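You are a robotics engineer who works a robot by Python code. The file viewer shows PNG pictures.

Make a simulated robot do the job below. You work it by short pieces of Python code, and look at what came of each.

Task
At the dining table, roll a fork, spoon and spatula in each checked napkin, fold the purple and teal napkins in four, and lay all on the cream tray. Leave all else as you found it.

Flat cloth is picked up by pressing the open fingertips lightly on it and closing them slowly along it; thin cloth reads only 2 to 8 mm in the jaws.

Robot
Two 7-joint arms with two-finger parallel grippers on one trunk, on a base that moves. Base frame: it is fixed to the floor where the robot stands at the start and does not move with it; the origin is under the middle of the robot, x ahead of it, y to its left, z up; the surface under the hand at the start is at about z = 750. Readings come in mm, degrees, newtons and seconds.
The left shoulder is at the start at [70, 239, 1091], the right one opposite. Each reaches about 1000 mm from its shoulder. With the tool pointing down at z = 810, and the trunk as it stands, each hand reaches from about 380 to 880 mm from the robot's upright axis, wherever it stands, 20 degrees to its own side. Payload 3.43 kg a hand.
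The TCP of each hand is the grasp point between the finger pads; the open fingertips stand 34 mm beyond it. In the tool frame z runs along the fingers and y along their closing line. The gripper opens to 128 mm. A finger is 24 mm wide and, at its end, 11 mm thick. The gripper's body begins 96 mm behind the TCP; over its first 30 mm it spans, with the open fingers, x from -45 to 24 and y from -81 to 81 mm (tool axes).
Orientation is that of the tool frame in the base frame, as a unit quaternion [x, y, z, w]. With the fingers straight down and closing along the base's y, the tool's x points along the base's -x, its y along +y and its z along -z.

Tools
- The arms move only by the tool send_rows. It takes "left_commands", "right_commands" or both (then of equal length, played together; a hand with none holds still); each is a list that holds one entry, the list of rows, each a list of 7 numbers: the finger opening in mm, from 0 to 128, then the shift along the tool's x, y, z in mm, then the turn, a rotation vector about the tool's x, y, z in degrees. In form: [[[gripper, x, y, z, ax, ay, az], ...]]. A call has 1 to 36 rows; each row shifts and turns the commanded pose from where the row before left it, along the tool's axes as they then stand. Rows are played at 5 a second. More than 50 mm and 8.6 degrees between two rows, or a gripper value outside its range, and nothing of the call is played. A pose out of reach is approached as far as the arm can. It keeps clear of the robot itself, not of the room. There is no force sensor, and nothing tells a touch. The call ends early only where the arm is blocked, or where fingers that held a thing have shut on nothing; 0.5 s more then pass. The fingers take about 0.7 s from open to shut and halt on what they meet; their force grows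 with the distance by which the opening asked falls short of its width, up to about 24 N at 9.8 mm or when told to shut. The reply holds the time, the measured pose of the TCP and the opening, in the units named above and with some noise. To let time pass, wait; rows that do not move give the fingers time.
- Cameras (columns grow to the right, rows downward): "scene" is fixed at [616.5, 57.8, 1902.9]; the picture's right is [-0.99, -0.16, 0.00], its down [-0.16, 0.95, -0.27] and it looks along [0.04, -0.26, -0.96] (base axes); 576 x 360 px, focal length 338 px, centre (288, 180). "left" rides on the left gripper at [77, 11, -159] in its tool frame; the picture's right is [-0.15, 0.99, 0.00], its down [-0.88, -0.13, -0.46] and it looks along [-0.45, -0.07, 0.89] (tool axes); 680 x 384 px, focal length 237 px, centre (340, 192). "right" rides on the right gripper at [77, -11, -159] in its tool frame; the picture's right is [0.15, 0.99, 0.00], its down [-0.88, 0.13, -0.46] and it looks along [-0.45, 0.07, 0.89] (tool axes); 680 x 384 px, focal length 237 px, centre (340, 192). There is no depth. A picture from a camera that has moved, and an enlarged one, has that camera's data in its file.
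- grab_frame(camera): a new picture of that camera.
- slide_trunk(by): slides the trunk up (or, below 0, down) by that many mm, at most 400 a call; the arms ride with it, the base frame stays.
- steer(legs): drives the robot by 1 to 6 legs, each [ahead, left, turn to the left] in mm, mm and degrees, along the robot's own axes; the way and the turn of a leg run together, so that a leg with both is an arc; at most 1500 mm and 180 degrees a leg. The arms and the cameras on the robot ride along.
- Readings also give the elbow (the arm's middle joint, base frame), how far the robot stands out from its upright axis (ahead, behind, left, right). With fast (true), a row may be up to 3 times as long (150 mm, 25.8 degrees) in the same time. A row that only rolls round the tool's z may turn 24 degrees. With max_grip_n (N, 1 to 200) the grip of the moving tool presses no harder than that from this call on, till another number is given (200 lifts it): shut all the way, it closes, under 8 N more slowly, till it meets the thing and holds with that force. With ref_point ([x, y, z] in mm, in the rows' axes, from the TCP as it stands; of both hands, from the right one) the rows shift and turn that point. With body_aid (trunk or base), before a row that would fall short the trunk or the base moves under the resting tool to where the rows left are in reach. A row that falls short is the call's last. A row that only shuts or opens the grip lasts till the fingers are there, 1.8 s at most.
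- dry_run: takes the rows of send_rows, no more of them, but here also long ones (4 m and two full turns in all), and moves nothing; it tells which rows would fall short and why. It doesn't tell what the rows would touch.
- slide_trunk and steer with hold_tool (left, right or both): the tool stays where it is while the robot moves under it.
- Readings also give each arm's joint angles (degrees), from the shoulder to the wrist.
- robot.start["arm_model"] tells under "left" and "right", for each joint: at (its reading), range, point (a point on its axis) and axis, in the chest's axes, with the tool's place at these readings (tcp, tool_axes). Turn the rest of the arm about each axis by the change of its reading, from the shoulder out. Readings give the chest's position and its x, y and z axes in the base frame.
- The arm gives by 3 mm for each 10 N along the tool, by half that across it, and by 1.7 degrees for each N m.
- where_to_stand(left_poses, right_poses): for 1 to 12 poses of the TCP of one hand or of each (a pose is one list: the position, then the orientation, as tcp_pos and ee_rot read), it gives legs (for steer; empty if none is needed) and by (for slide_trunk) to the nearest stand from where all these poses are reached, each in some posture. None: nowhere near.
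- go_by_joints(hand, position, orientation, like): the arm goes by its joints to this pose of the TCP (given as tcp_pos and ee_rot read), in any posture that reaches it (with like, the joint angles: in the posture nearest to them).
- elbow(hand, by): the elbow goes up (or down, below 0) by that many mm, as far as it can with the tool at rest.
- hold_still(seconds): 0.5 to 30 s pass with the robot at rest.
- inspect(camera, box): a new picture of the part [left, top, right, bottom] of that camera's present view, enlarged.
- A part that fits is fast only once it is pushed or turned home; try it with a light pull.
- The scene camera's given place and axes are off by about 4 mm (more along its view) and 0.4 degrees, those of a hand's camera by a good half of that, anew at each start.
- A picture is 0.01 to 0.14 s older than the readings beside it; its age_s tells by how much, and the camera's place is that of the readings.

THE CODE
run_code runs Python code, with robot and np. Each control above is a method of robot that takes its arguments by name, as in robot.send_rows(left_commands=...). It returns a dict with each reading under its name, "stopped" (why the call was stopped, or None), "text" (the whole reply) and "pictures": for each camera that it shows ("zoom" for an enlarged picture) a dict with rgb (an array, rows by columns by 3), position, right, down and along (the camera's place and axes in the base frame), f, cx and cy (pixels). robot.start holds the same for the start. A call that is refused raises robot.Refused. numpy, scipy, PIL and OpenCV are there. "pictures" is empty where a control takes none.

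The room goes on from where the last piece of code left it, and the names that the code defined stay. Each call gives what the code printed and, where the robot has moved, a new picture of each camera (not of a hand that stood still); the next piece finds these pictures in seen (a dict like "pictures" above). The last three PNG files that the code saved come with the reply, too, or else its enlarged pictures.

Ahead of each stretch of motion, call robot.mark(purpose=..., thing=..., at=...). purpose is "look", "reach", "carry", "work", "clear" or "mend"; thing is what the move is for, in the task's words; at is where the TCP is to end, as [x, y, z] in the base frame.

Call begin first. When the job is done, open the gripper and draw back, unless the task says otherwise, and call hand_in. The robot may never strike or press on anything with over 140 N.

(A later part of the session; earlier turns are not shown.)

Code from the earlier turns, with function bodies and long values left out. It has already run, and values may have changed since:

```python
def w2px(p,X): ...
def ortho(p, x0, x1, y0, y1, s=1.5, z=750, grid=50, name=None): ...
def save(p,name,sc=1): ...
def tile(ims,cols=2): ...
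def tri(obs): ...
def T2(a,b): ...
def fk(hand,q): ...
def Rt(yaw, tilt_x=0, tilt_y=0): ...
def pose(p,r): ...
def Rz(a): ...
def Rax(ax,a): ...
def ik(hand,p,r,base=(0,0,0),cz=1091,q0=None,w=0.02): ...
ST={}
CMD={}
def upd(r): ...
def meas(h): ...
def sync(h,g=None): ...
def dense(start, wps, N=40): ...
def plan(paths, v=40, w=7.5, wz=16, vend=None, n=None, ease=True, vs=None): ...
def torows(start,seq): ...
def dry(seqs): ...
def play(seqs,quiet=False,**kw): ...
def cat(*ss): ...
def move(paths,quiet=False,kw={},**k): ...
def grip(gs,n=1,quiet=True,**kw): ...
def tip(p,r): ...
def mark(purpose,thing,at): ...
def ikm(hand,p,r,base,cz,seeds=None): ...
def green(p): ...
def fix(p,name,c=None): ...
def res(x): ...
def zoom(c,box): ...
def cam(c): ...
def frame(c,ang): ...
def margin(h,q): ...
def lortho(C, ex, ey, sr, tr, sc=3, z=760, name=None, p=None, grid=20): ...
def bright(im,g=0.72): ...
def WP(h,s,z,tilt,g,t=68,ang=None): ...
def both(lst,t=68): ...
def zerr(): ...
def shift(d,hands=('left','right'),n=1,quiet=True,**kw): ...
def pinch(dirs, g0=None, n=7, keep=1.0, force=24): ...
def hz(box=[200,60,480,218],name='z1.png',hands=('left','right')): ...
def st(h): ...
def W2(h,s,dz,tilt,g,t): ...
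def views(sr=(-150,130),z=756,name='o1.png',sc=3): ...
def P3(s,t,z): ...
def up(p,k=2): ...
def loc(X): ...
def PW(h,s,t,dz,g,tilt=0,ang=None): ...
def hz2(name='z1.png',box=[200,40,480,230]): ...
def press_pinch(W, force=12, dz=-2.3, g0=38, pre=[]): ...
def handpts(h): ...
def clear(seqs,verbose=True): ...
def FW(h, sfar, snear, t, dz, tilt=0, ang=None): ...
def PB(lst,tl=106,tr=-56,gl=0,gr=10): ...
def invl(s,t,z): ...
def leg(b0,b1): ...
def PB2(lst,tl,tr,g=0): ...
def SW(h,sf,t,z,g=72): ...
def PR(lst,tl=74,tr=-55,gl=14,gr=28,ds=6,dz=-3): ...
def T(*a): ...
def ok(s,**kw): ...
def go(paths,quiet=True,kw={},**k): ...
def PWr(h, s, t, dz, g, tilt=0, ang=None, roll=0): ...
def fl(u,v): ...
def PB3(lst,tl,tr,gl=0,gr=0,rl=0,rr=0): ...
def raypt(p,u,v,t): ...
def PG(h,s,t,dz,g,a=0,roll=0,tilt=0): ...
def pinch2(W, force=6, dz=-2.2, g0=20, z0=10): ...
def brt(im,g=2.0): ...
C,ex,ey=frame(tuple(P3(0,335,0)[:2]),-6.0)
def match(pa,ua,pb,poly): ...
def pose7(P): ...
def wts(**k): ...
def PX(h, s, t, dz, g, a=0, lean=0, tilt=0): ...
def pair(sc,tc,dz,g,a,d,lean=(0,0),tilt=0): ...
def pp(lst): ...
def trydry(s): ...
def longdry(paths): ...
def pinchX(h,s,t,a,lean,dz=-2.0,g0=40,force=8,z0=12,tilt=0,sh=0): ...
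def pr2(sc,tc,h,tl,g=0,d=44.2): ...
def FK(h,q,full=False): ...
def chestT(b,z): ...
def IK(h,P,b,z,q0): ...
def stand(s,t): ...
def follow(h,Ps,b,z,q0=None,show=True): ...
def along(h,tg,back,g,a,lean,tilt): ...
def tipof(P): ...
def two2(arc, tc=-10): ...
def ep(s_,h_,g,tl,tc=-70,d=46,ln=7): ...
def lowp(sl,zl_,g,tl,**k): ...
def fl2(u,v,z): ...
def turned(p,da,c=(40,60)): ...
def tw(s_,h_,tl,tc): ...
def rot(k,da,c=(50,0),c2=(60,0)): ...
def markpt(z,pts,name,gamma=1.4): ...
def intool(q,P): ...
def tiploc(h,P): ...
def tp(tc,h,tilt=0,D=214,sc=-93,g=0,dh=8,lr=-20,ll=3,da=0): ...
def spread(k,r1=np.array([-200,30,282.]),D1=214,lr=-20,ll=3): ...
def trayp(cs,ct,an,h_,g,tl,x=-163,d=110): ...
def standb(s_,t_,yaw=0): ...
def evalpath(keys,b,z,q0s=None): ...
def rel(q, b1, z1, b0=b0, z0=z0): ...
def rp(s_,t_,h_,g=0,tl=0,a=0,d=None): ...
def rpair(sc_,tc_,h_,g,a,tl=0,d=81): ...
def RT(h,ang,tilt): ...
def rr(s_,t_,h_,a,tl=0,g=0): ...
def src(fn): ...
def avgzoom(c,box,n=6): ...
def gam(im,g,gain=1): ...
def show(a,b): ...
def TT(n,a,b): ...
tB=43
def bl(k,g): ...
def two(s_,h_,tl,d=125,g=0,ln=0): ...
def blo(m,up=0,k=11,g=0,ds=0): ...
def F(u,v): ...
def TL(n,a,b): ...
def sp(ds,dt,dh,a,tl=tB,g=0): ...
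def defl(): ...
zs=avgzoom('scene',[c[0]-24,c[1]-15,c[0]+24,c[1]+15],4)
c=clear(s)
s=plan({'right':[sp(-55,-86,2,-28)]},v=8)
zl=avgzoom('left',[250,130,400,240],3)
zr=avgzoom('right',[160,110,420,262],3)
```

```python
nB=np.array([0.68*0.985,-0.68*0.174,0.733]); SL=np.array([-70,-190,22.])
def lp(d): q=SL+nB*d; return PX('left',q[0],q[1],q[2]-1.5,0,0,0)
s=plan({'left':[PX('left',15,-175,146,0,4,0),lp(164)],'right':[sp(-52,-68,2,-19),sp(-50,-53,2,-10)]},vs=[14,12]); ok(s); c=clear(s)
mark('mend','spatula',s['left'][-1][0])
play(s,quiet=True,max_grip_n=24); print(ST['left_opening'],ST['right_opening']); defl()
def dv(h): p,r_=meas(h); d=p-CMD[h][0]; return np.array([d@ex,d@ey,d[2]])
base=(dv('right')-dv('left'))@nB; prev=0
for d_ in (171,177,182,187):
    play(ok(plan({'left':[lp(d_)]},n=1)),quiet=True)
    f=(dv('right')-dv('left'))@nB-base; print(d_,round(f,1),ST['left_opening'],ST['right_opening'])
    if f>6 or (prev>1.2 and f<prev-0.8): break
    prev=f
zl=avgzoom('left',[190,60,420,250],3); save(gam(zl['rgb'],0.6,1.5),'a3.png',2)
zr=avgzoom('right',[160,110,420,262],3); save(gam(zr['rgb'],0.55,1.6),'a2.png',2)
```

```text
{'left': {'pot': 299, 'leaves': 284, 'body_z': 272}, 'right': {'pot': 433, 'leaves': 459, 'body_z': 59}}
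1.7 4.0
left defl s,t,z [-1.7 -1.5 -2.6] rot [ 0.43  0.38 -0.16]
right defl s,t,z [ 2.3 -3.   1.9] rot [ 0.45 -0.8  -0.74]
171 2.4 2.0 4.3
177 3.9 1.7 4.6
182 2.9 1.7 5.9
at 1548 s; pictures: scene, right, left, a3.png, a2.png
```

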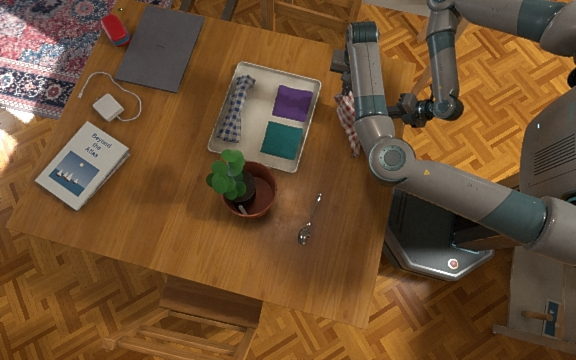

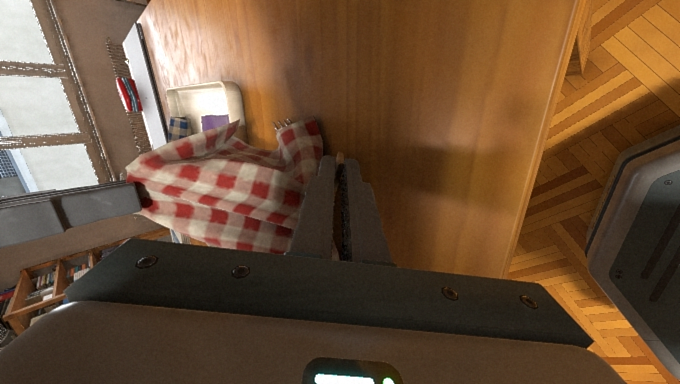

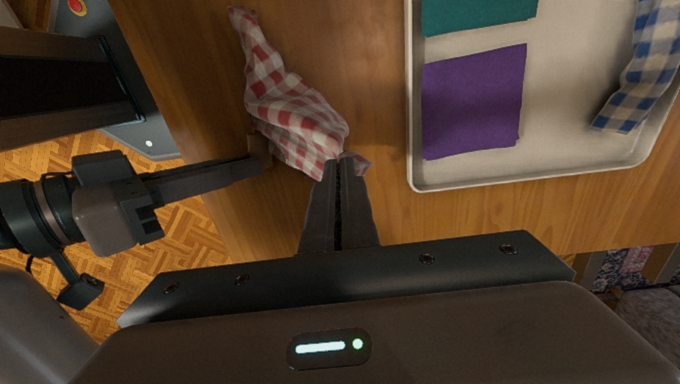

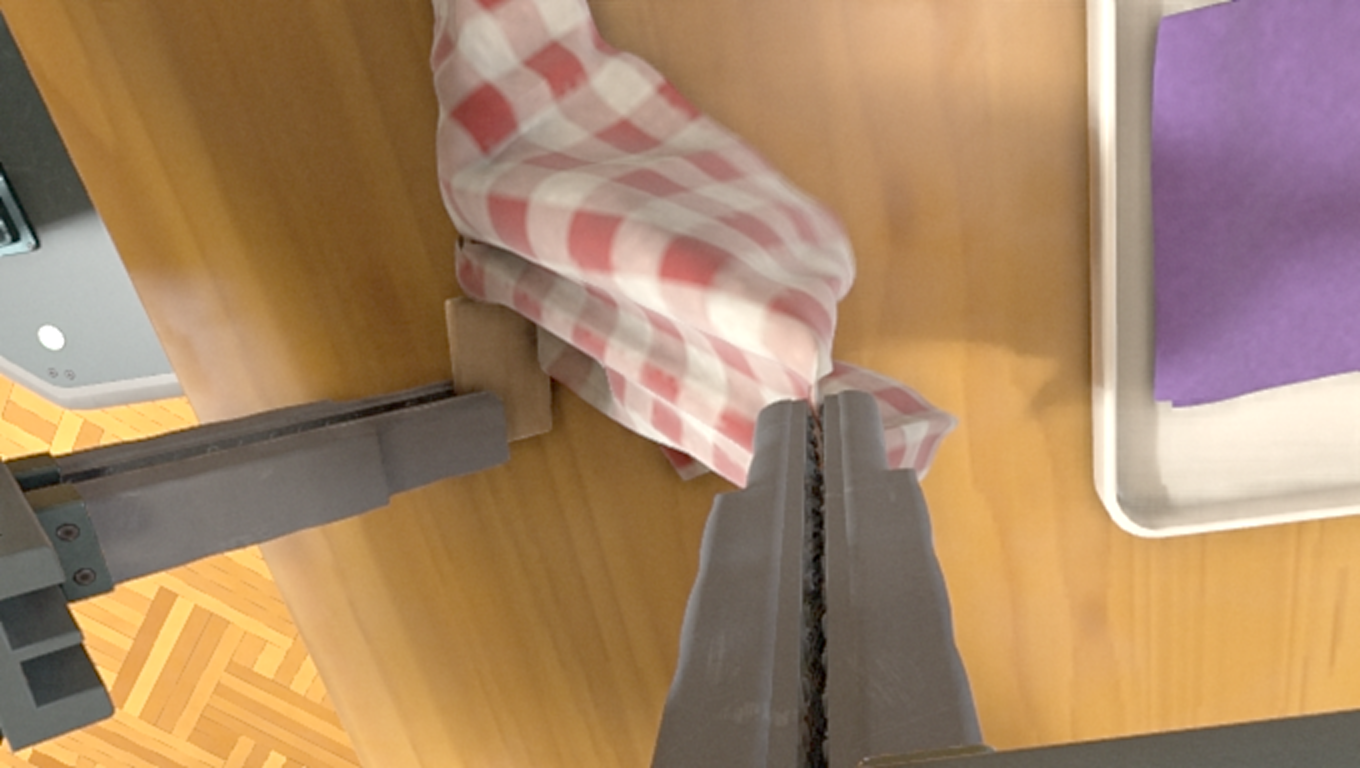

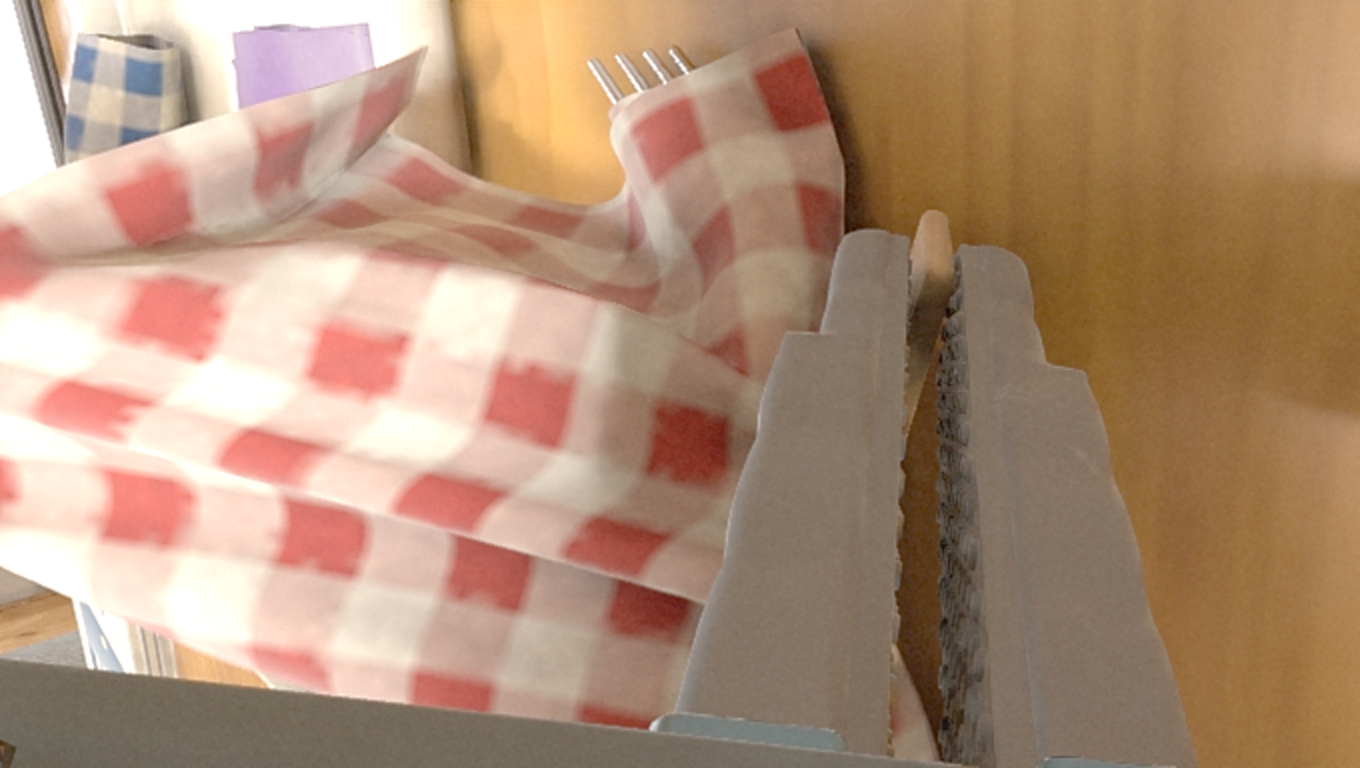

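```python
SL=np.array([-45,-215,22.]); nB=np.array([30,145,58.]); nB/=np.linalg.norm(nB)
def lp(d): q=SL+nB*d; return PX('left',q[0],q[1],q[2]-1.5,0,0,0)
s=plan({'left':[PX('left',36,-200,136,0,0,0),PX('left',14,-140,124,0,0,0),lp(138)],'right':[sp(-48,-54,2,-10),sp(-36,-66,2,-10),sp(-25,-78,2,-10)]},vs=[14,20,18]); ok(s); c=clear(s)
mark('mend','spatula',s['left'][-1][0])
play(s,quiet=True); print(ST['left_opening'],ST['right_opening']); defl()
zl=avgzoom('left',[200,90,420,262],3); save(gam(zl['rgb'],0.6,1.5),'a3.png',2)
zr=avgzoom('right',[160,110,420,262],3); save(gam(zr['rgb'],0.55,1.6),'a2.png',2)
lortho(C,ex,ey,(-130,110),(-300,60),sc=3,z=765,name='a1.png')
```

```text
{'left': {'pot': 237, 'leaves': 259, 'body_z': 202}, 'right': {'pot': 432, 'leaves': 458, 'body_z': 59}}
1.7 4.0
left defl s,t,z [-0.4 -1.7 -0. ] rot [0.01 0.16 0.09]
right defl s,t,z [ 0.1 -1.4 -0.3] rot [0.06 0.04 0.13]
at 1555 s; pictures: scene, right, left, a3.png, a2.png, a1.png
```

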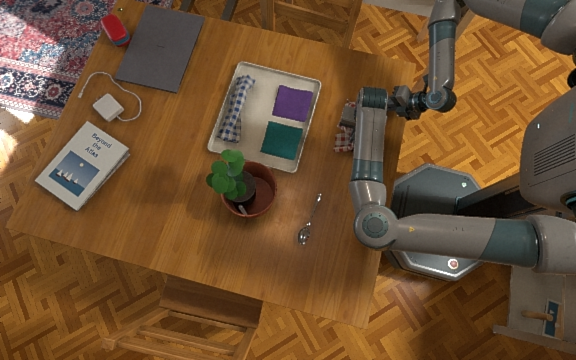

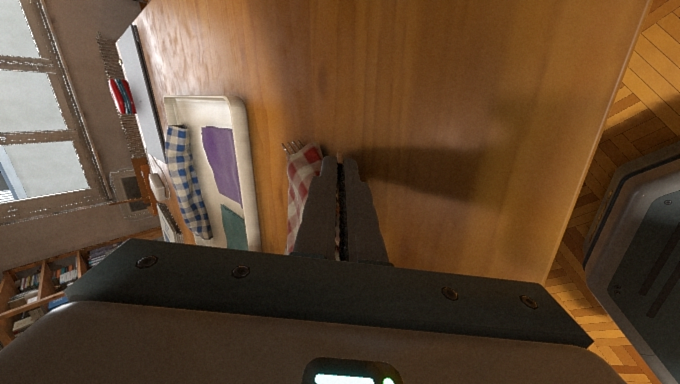

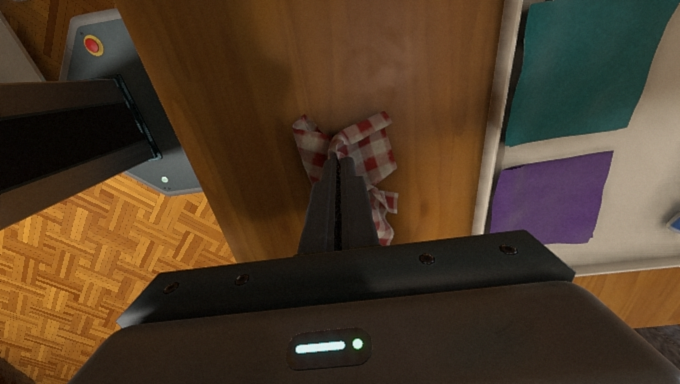

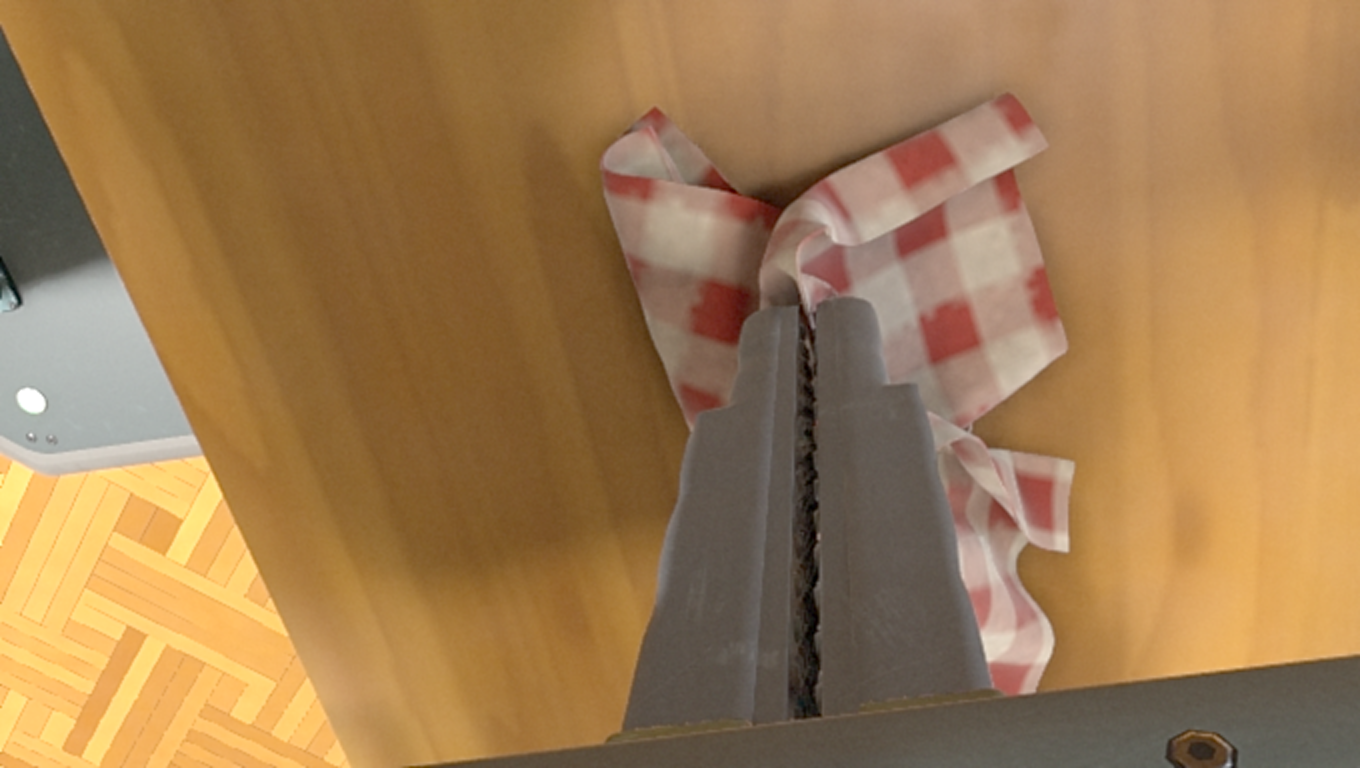

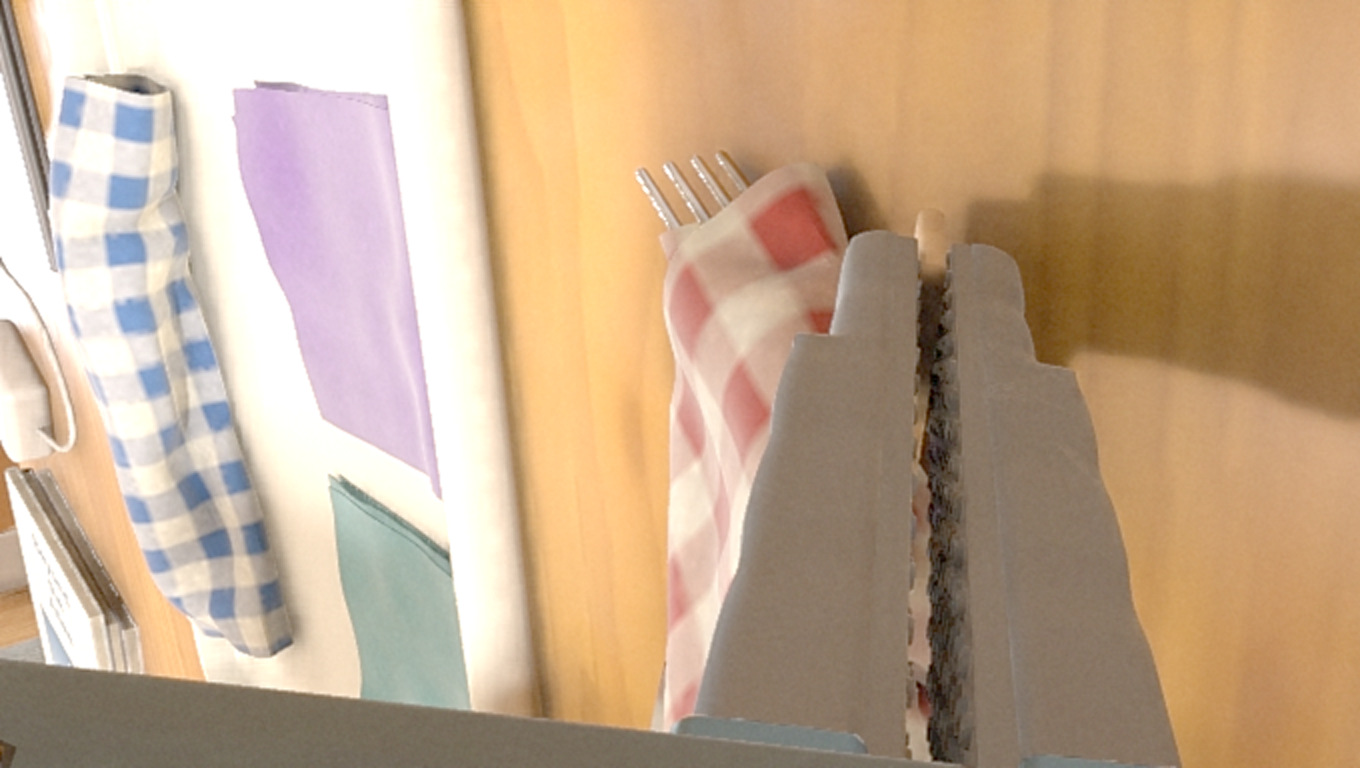

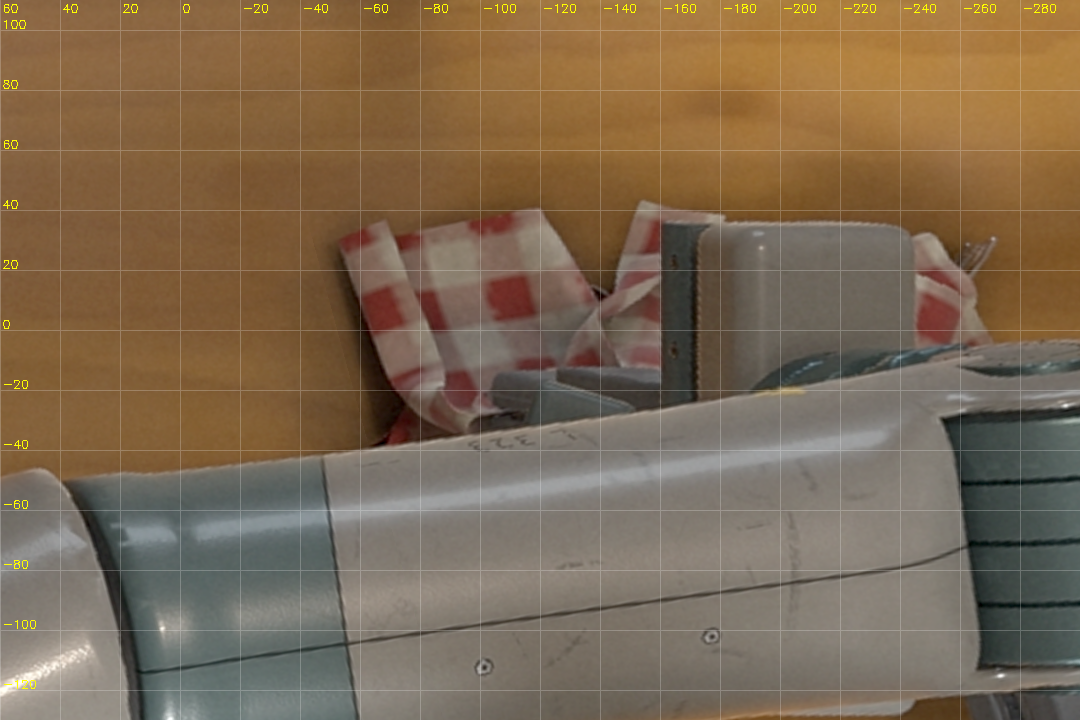

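```python
base=(dv('right')-dv('left'))@nB; prev=0
mark('mend','spatula',lp(190)[0])
for d_ in (155,165,173,180,187,194):
    play(ok(plan({'left':[lp(d_)]},n=2 if d_==155 else 1)),quiet=True)
    f=(dv('right')-dv('left'))@nB-base; print(d_,round(f,1),ST['left_opening'],ST['right_opening'])
    if f>10 or (prev>1.5 and f<prev-1.2) or ST['left_opening']<1: break
    prev=f
defl()
zl=avgzoom('left',[200,90,420,262],3); save(gam(zl['rgb'],0.6,1.5),'a3.png',2)
zr=avgzoom('right',[160,110,420,262],3); save(gam(zr['rgb'],0.55,1.6),'a2.png',2)
```

```text
155 0.4 1.7 4.0
165 0.9 1.7 4.0
173 1.3 1.7 4.0
180 0.2 1.7 4.0
187 1.7 1.7 4.0
194 2.4 1.7 4.0
left defl s,t,z [-0.7 -2.3 -0.5] rot [-0.32  0.18 -0.  ]
right defl s,t,z [0.3 0.  0.5] rot [ 0.3  -0.17  0.32]
at 1560 s; pictures: scene, left, a3.png, a2.png
```

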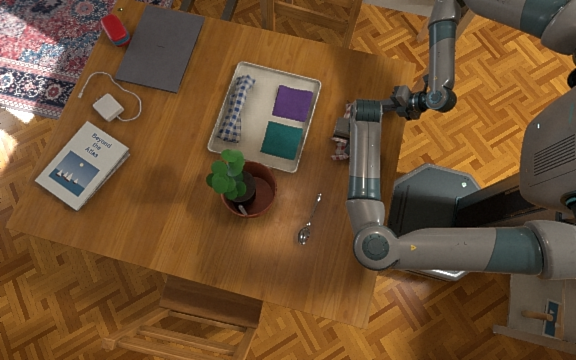

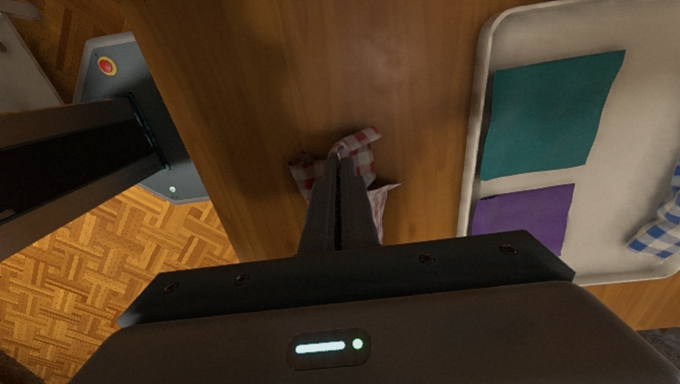

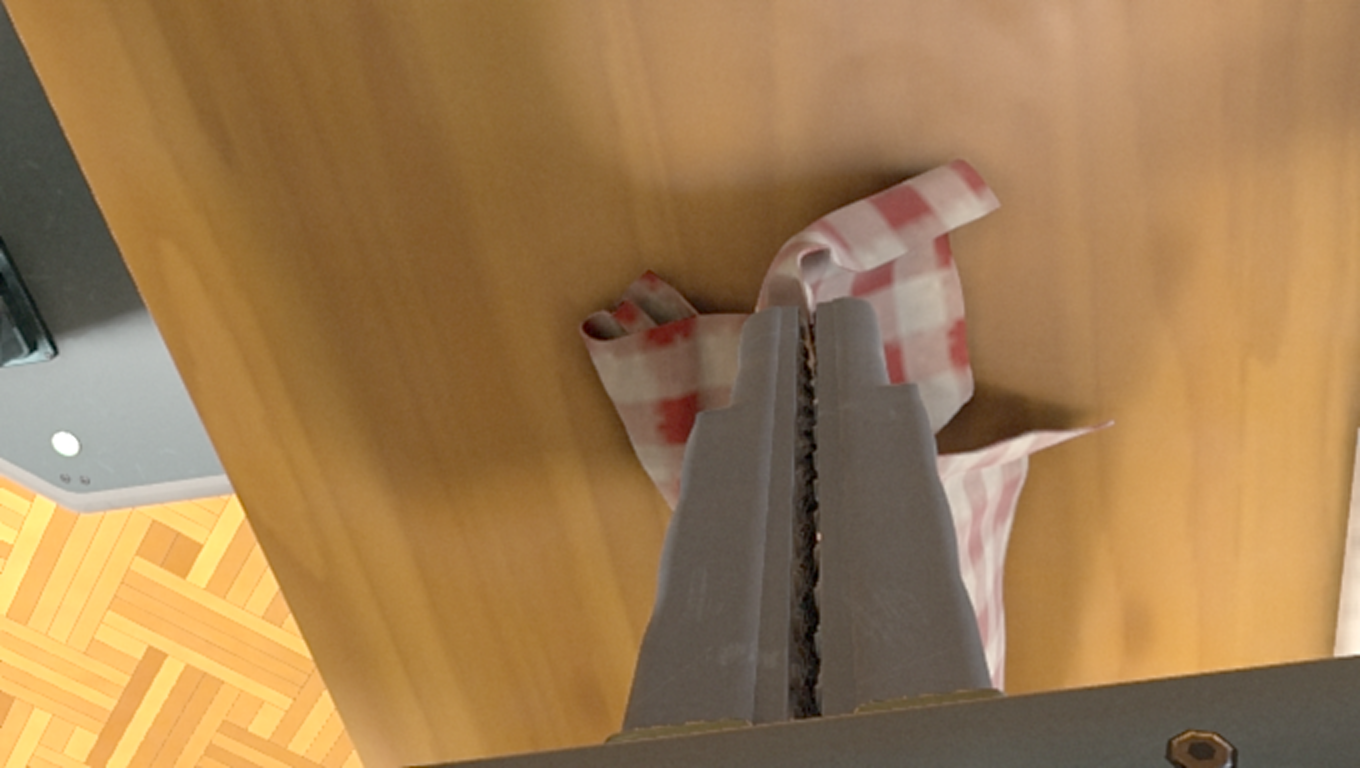

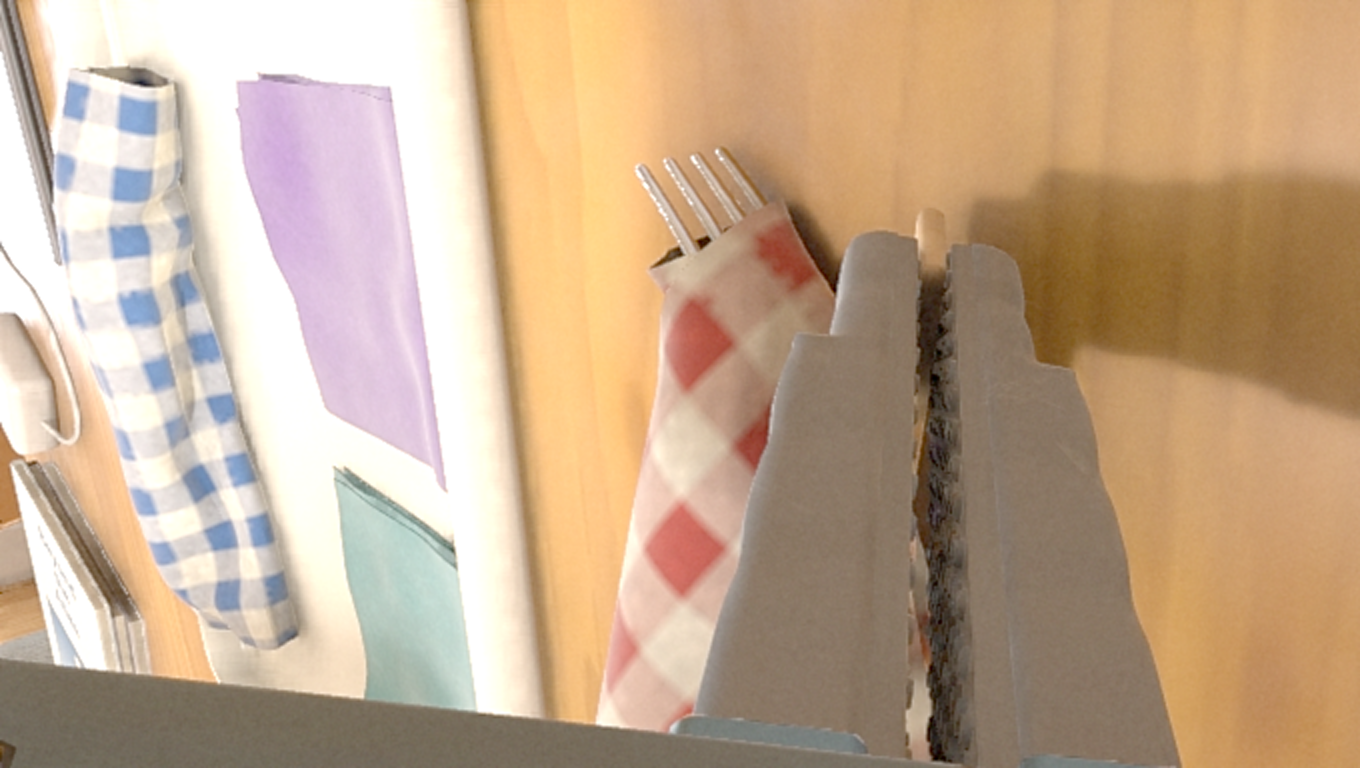

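```python
c=w2px(cam('scene'),P3(-45,-215,770))
zs=avgzoom('scene',[c[0]-32,c[1]-20,c[0]+32,c[1]+20],3); save(gam(zs['rgb'],0.7,1.5),'a1.png',2)
zr=avgzoom('right',[315,180,375,265],6); save(gam(zr['rgb'],0.5,2),'a2.png',2)
for k_ in (0,20,40,60,85):
    print(k_,(w2px(zr,P3(-45+0.17*k_,-215+0.985*k_,770))*2).round(), (w2px(zs,P3(-45+0.17*k_,-215+0.985*k_,770))*2).round())
```

```text
0 [556. 274.] [577. 375.]
20 [532. 429.] [541. 456.]
40 [510. 571.] [505. 538.]
60 [490. 704.] [468. 620.]
85 [467. 856.] [422. 724.]
at 1565 s; pictures: a1.png, a2.png
```

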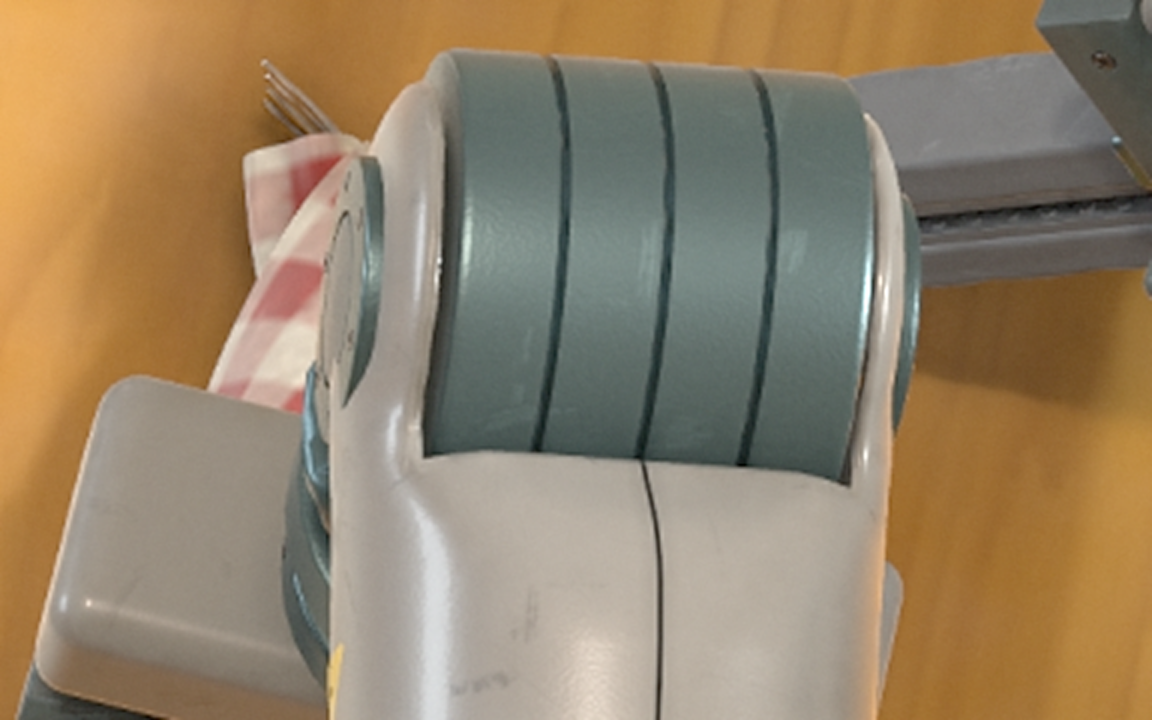

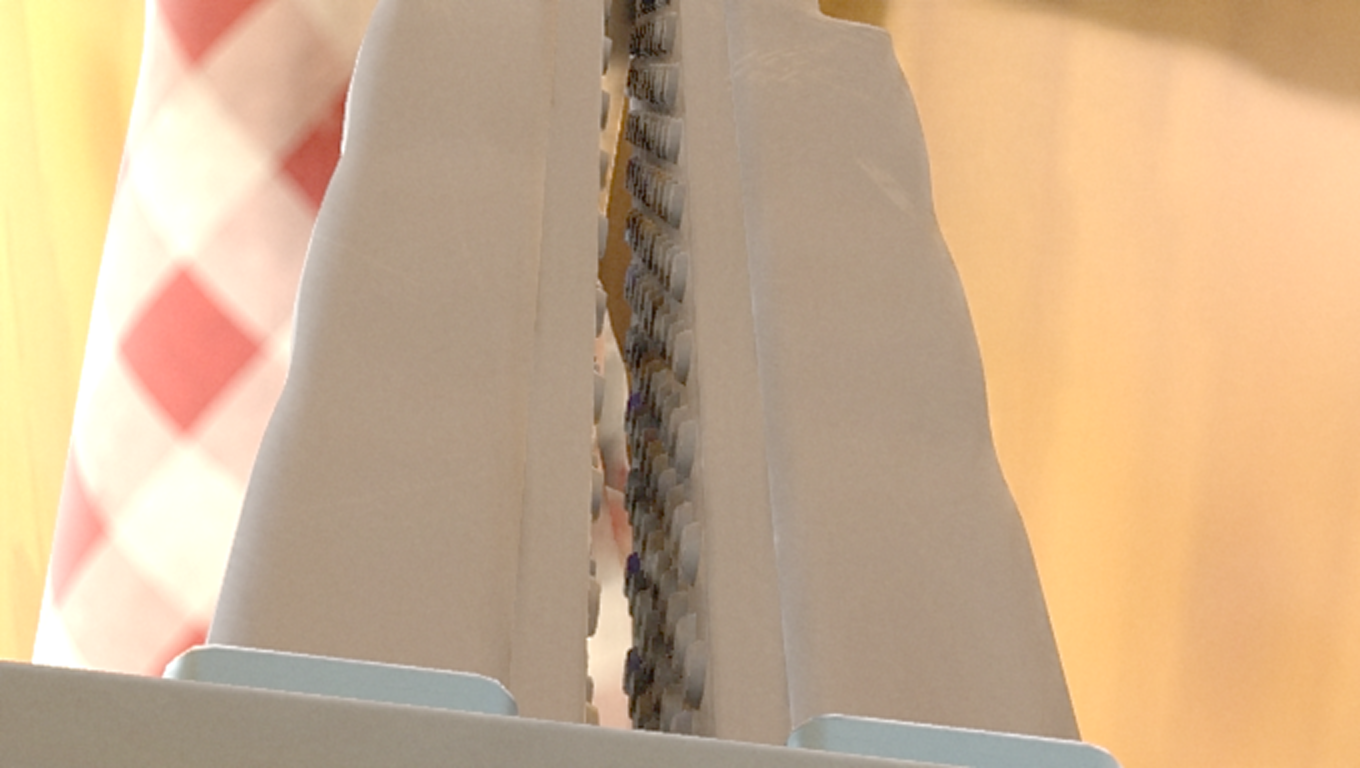

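```python
prev=2.4
mark('mend','spatula',lp(226)[0])
for d_ in (203,211,218,225,232):
    play(ok(plan({'left':[lp(d_)]},n=1)),quiet=True)
    f=(dv('right')-dv('left'))@nB-base; print(d_,round(f,1),ST['left_opening'],ST['right_opening'])
    if f>8.5 or (prev>1.5 and f<prev-1.5) or ST['left_opening']<1: break
    prev=f
defl()
zl=avgzoom('left',[200,90,420,262],2); save(gam(zl['rgb'],0.6,1.5),'a3.png',2)
zr=avgzoom('right',[160,110,420,262],2); save(gam(zr['rgb'],0.55,1.6),'a2.png',2)
```

```text
203 4.6 1.7 4.0
211 7.6 1.7 4.0
218 11.2 1.7 4.0
left defl s,t,z [-2.4 -6.  -1.1] rot [-0.95  0.37 -0.16]
right defl s,t,z [1.3 4.1 3. ] rot [ 1.28 -0.83  0.73]
at 1568 s; pictures: scene, right, left, a3.png, a2.png
```

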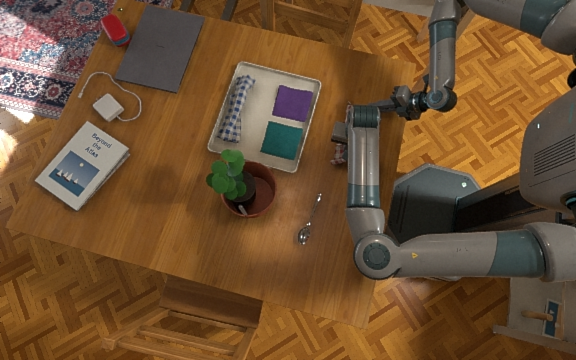

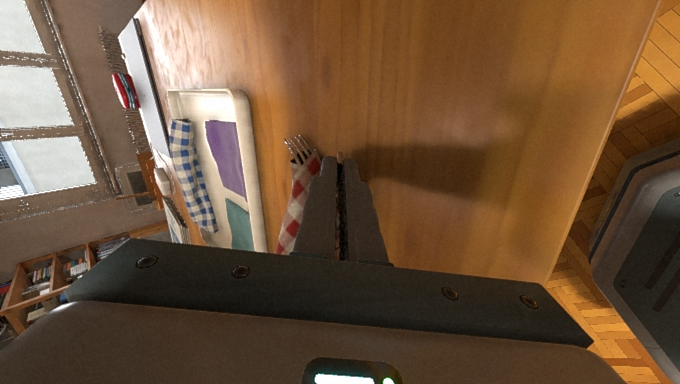

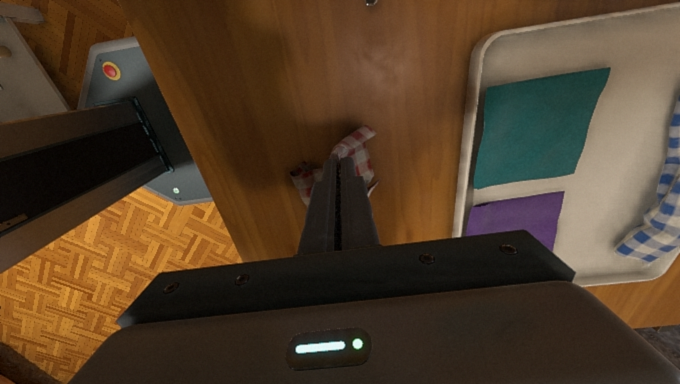

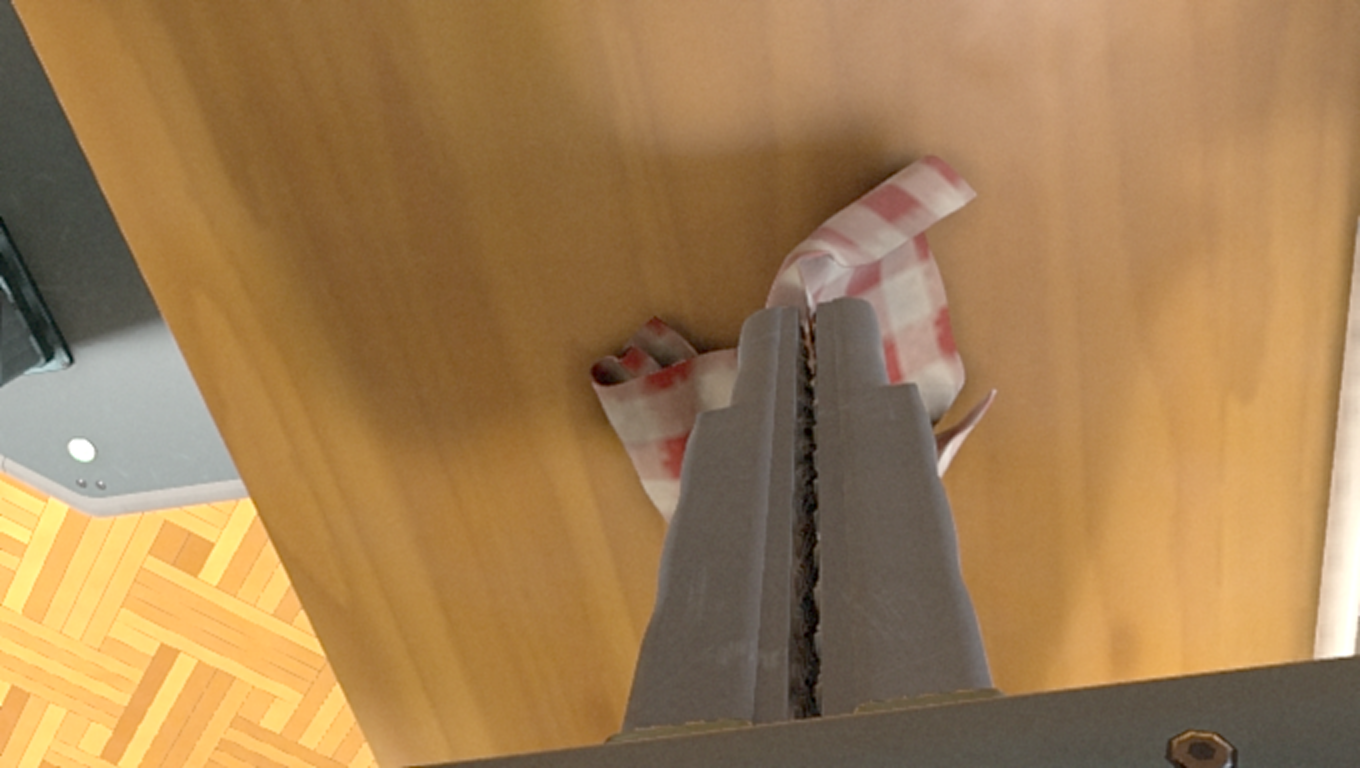

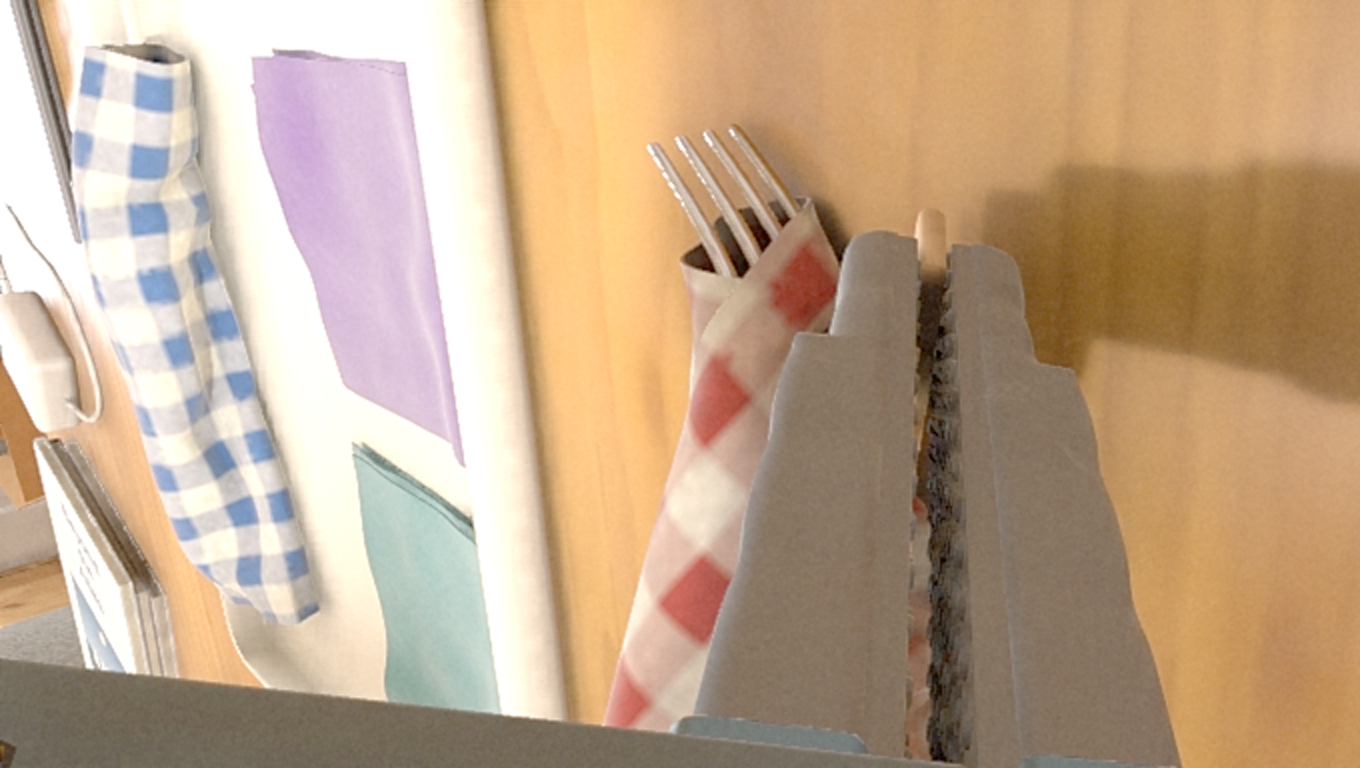

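```python
s=plan({'left':[lp(186),PX('left',-25,-95,133,0,0,0),PX('left',-46,-165,176,0,0,0),PX('left',-54,-205,184,0,0,0)]},vs=[12,22,22,16]); ok(s); c=clear(s)
mark('mend','spatula',s['left'][-1][0])
play(s,quiet=True); print(ST['left_opening'],ST['right_opening']); defl()
zb=np.array([0,0,1.]); prev=0
for h_ in (196,206,215,223,231):
    f=(dv('right')-dv('left'))@zb
    if f>6.5 or ST['right_opening']>5.2: break
    play(ok(plan({'left':[PX('left',-54,-205,h_,0,0,0)]},n=1)),quiet=True)
    f=(dv('right')-dv('left'))@zb; print(h_,round(f,1),ST['left_opening'],ST['right_opening'])
    if (prev>1.8 and f<prev-1.5) or ST['left_opening']<1: break
    prev=f
defl()
zl=avgzoom('left',[240,90,420,230],2); save(gam(zl['rgb'],0.6,1.5),'a3.png',2)
zr=avgzoom('right',[130,100,420,262],2); save(gam(zr['rgb'],0.55,1.6),'a2.png',2)
```

```text
{'left': {'pot': 196, 'leaves': 212, 'body_z': 220}}
1.7 4.0
left defl s,t,z [-0.7 -1.6  0.2] rot [ 0.16 -0.01  0.09]
right defl s,t,z [ 0.  -1.7 -0.2] rot [0.08 0.01 0.04]
196 0.7 1.7 4.0
206 1.6 1.7 4.0
215 3.5 1.7 4.0
223 6.2 1.7 4.0
231 6.7 1.7 4.0
left defl s,t,z [-0.5 -2.1 -3.5] rot [ 0.4  -0.1   0.09]
right defl s,t,z [ 0.6 -1.2  3.2] rot [ 0.76 -0.71  0.08]
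at 1579 s; pictures: scene, right, left, a3.png, a2.png
```

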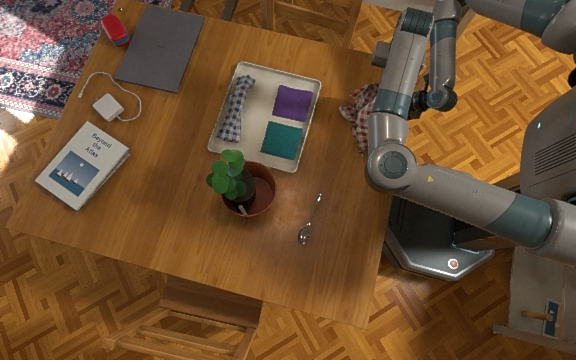

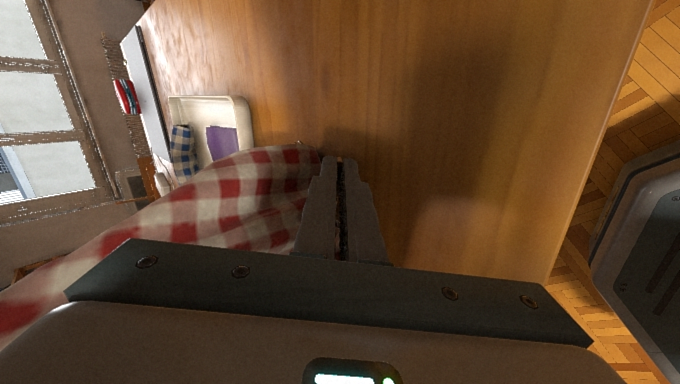

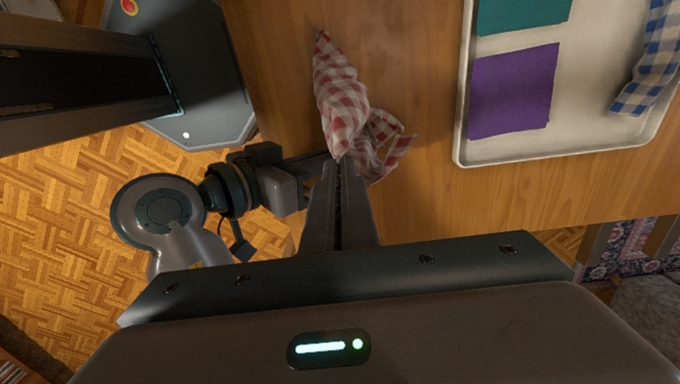

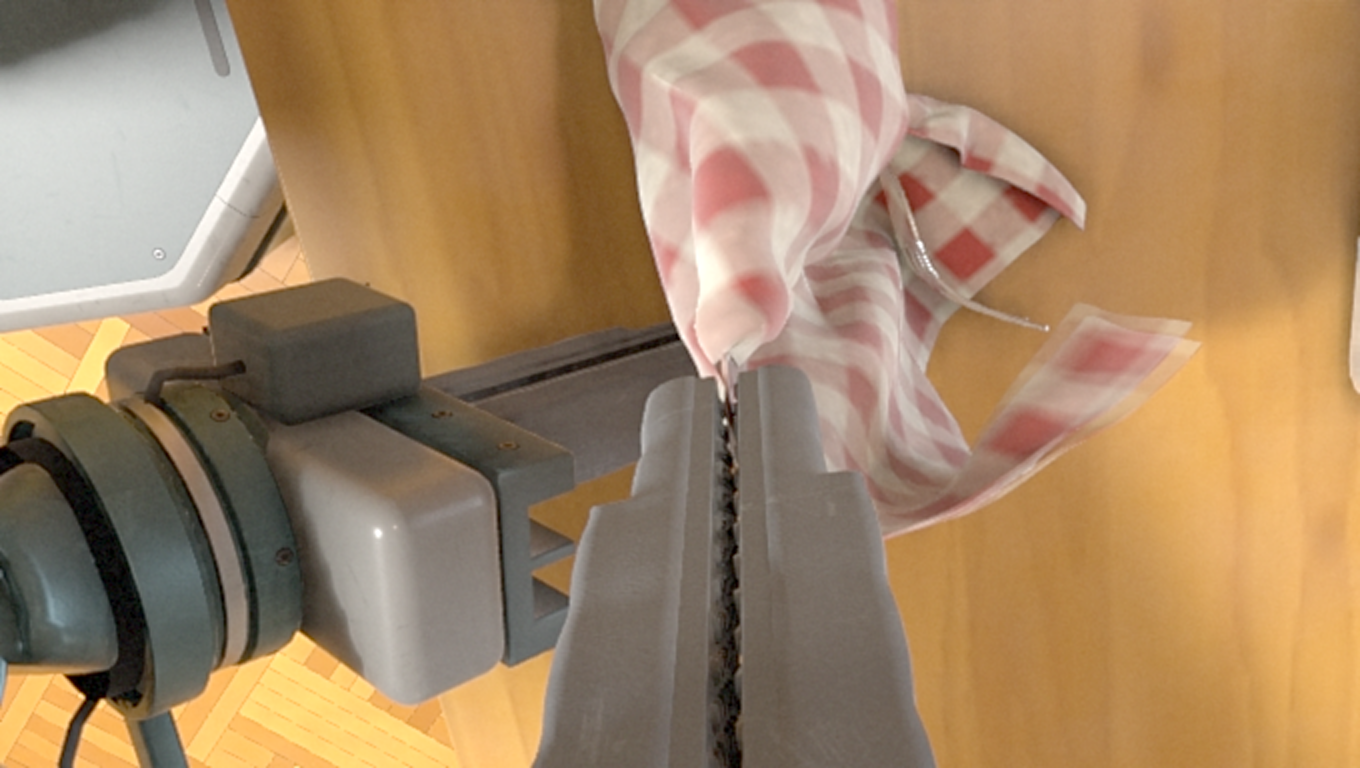

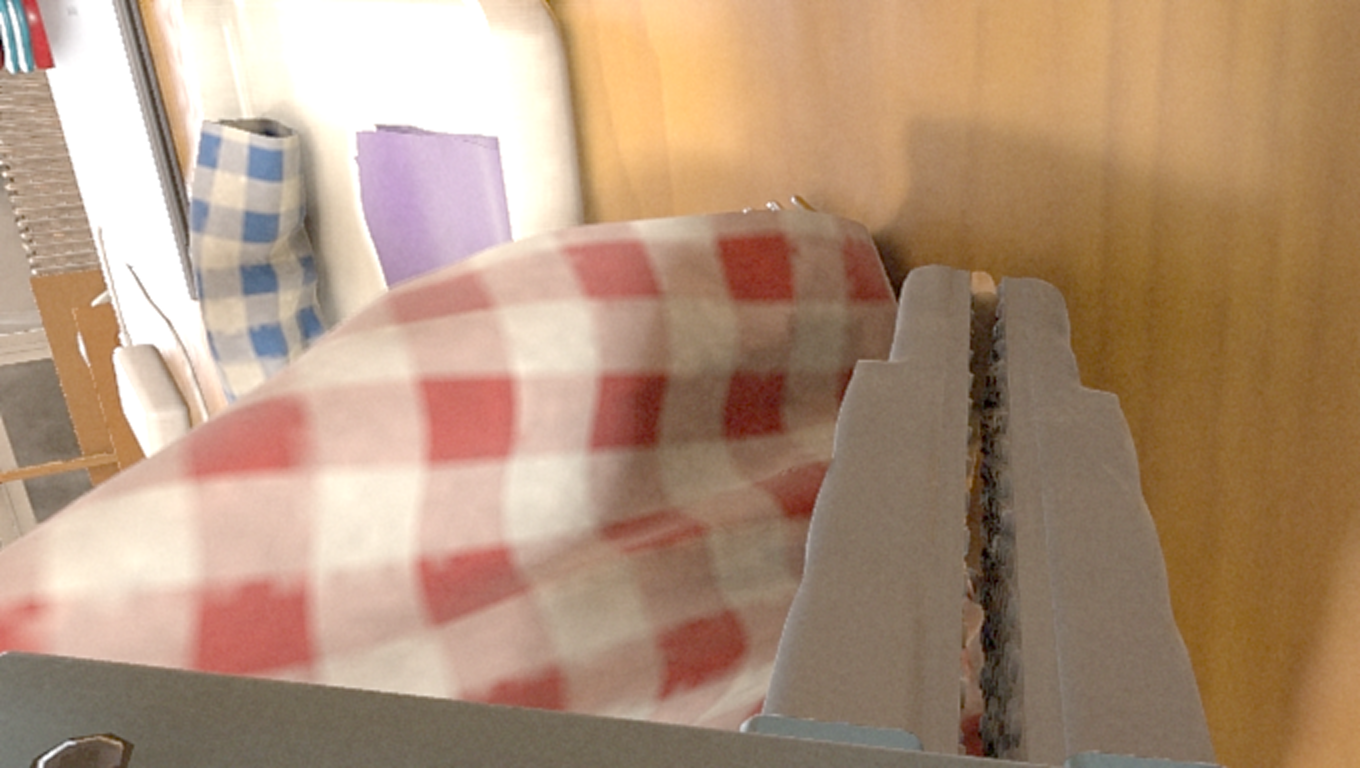

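```python
s=plan({'left':[PX('left',-54,-200,178,0,0,0)]},v=16); ok(s)
mark('mend','spatula',s['left'][-1][0])
play(s,quiet=True); print(ST['left_opening'],ST['right_opening'])
s1={'right':[sp(-25,-78,1,-10,tB,g) for g in (14,22)]}
play(ok(s1),quiet=True,max_grip_n=200)
s=plan({'right':[sp(-47,-80,24,-10,tB,30),PX('right',-66,-300,52,70,-6,22,22),PX('right',-40,-305,50,100,0,42,0)]},vs=[16,26,26]); ok(s); clear(s)
play(s,quiet=True); print(ST['left_opening'],ST['right_opening'])
zr=avgzoom('right',[260,120,420,262],3); save(gam(zr['rgb'],0.55,1.6)[::-1,::-1].copy(),'a2.png',2)
zl=avgzoom('left',[240,60,420,230],2); save(gam(zl['rgb'],0.6,1.5),'a3.png',2)
```

```text
1.7 4.0
{'right': {'pot': 442, 'leaves': 465, 'body_z': 64}}
1.7 100.7
at 1588 s; pictures: scene, right, left, a2.png, a3.png
```

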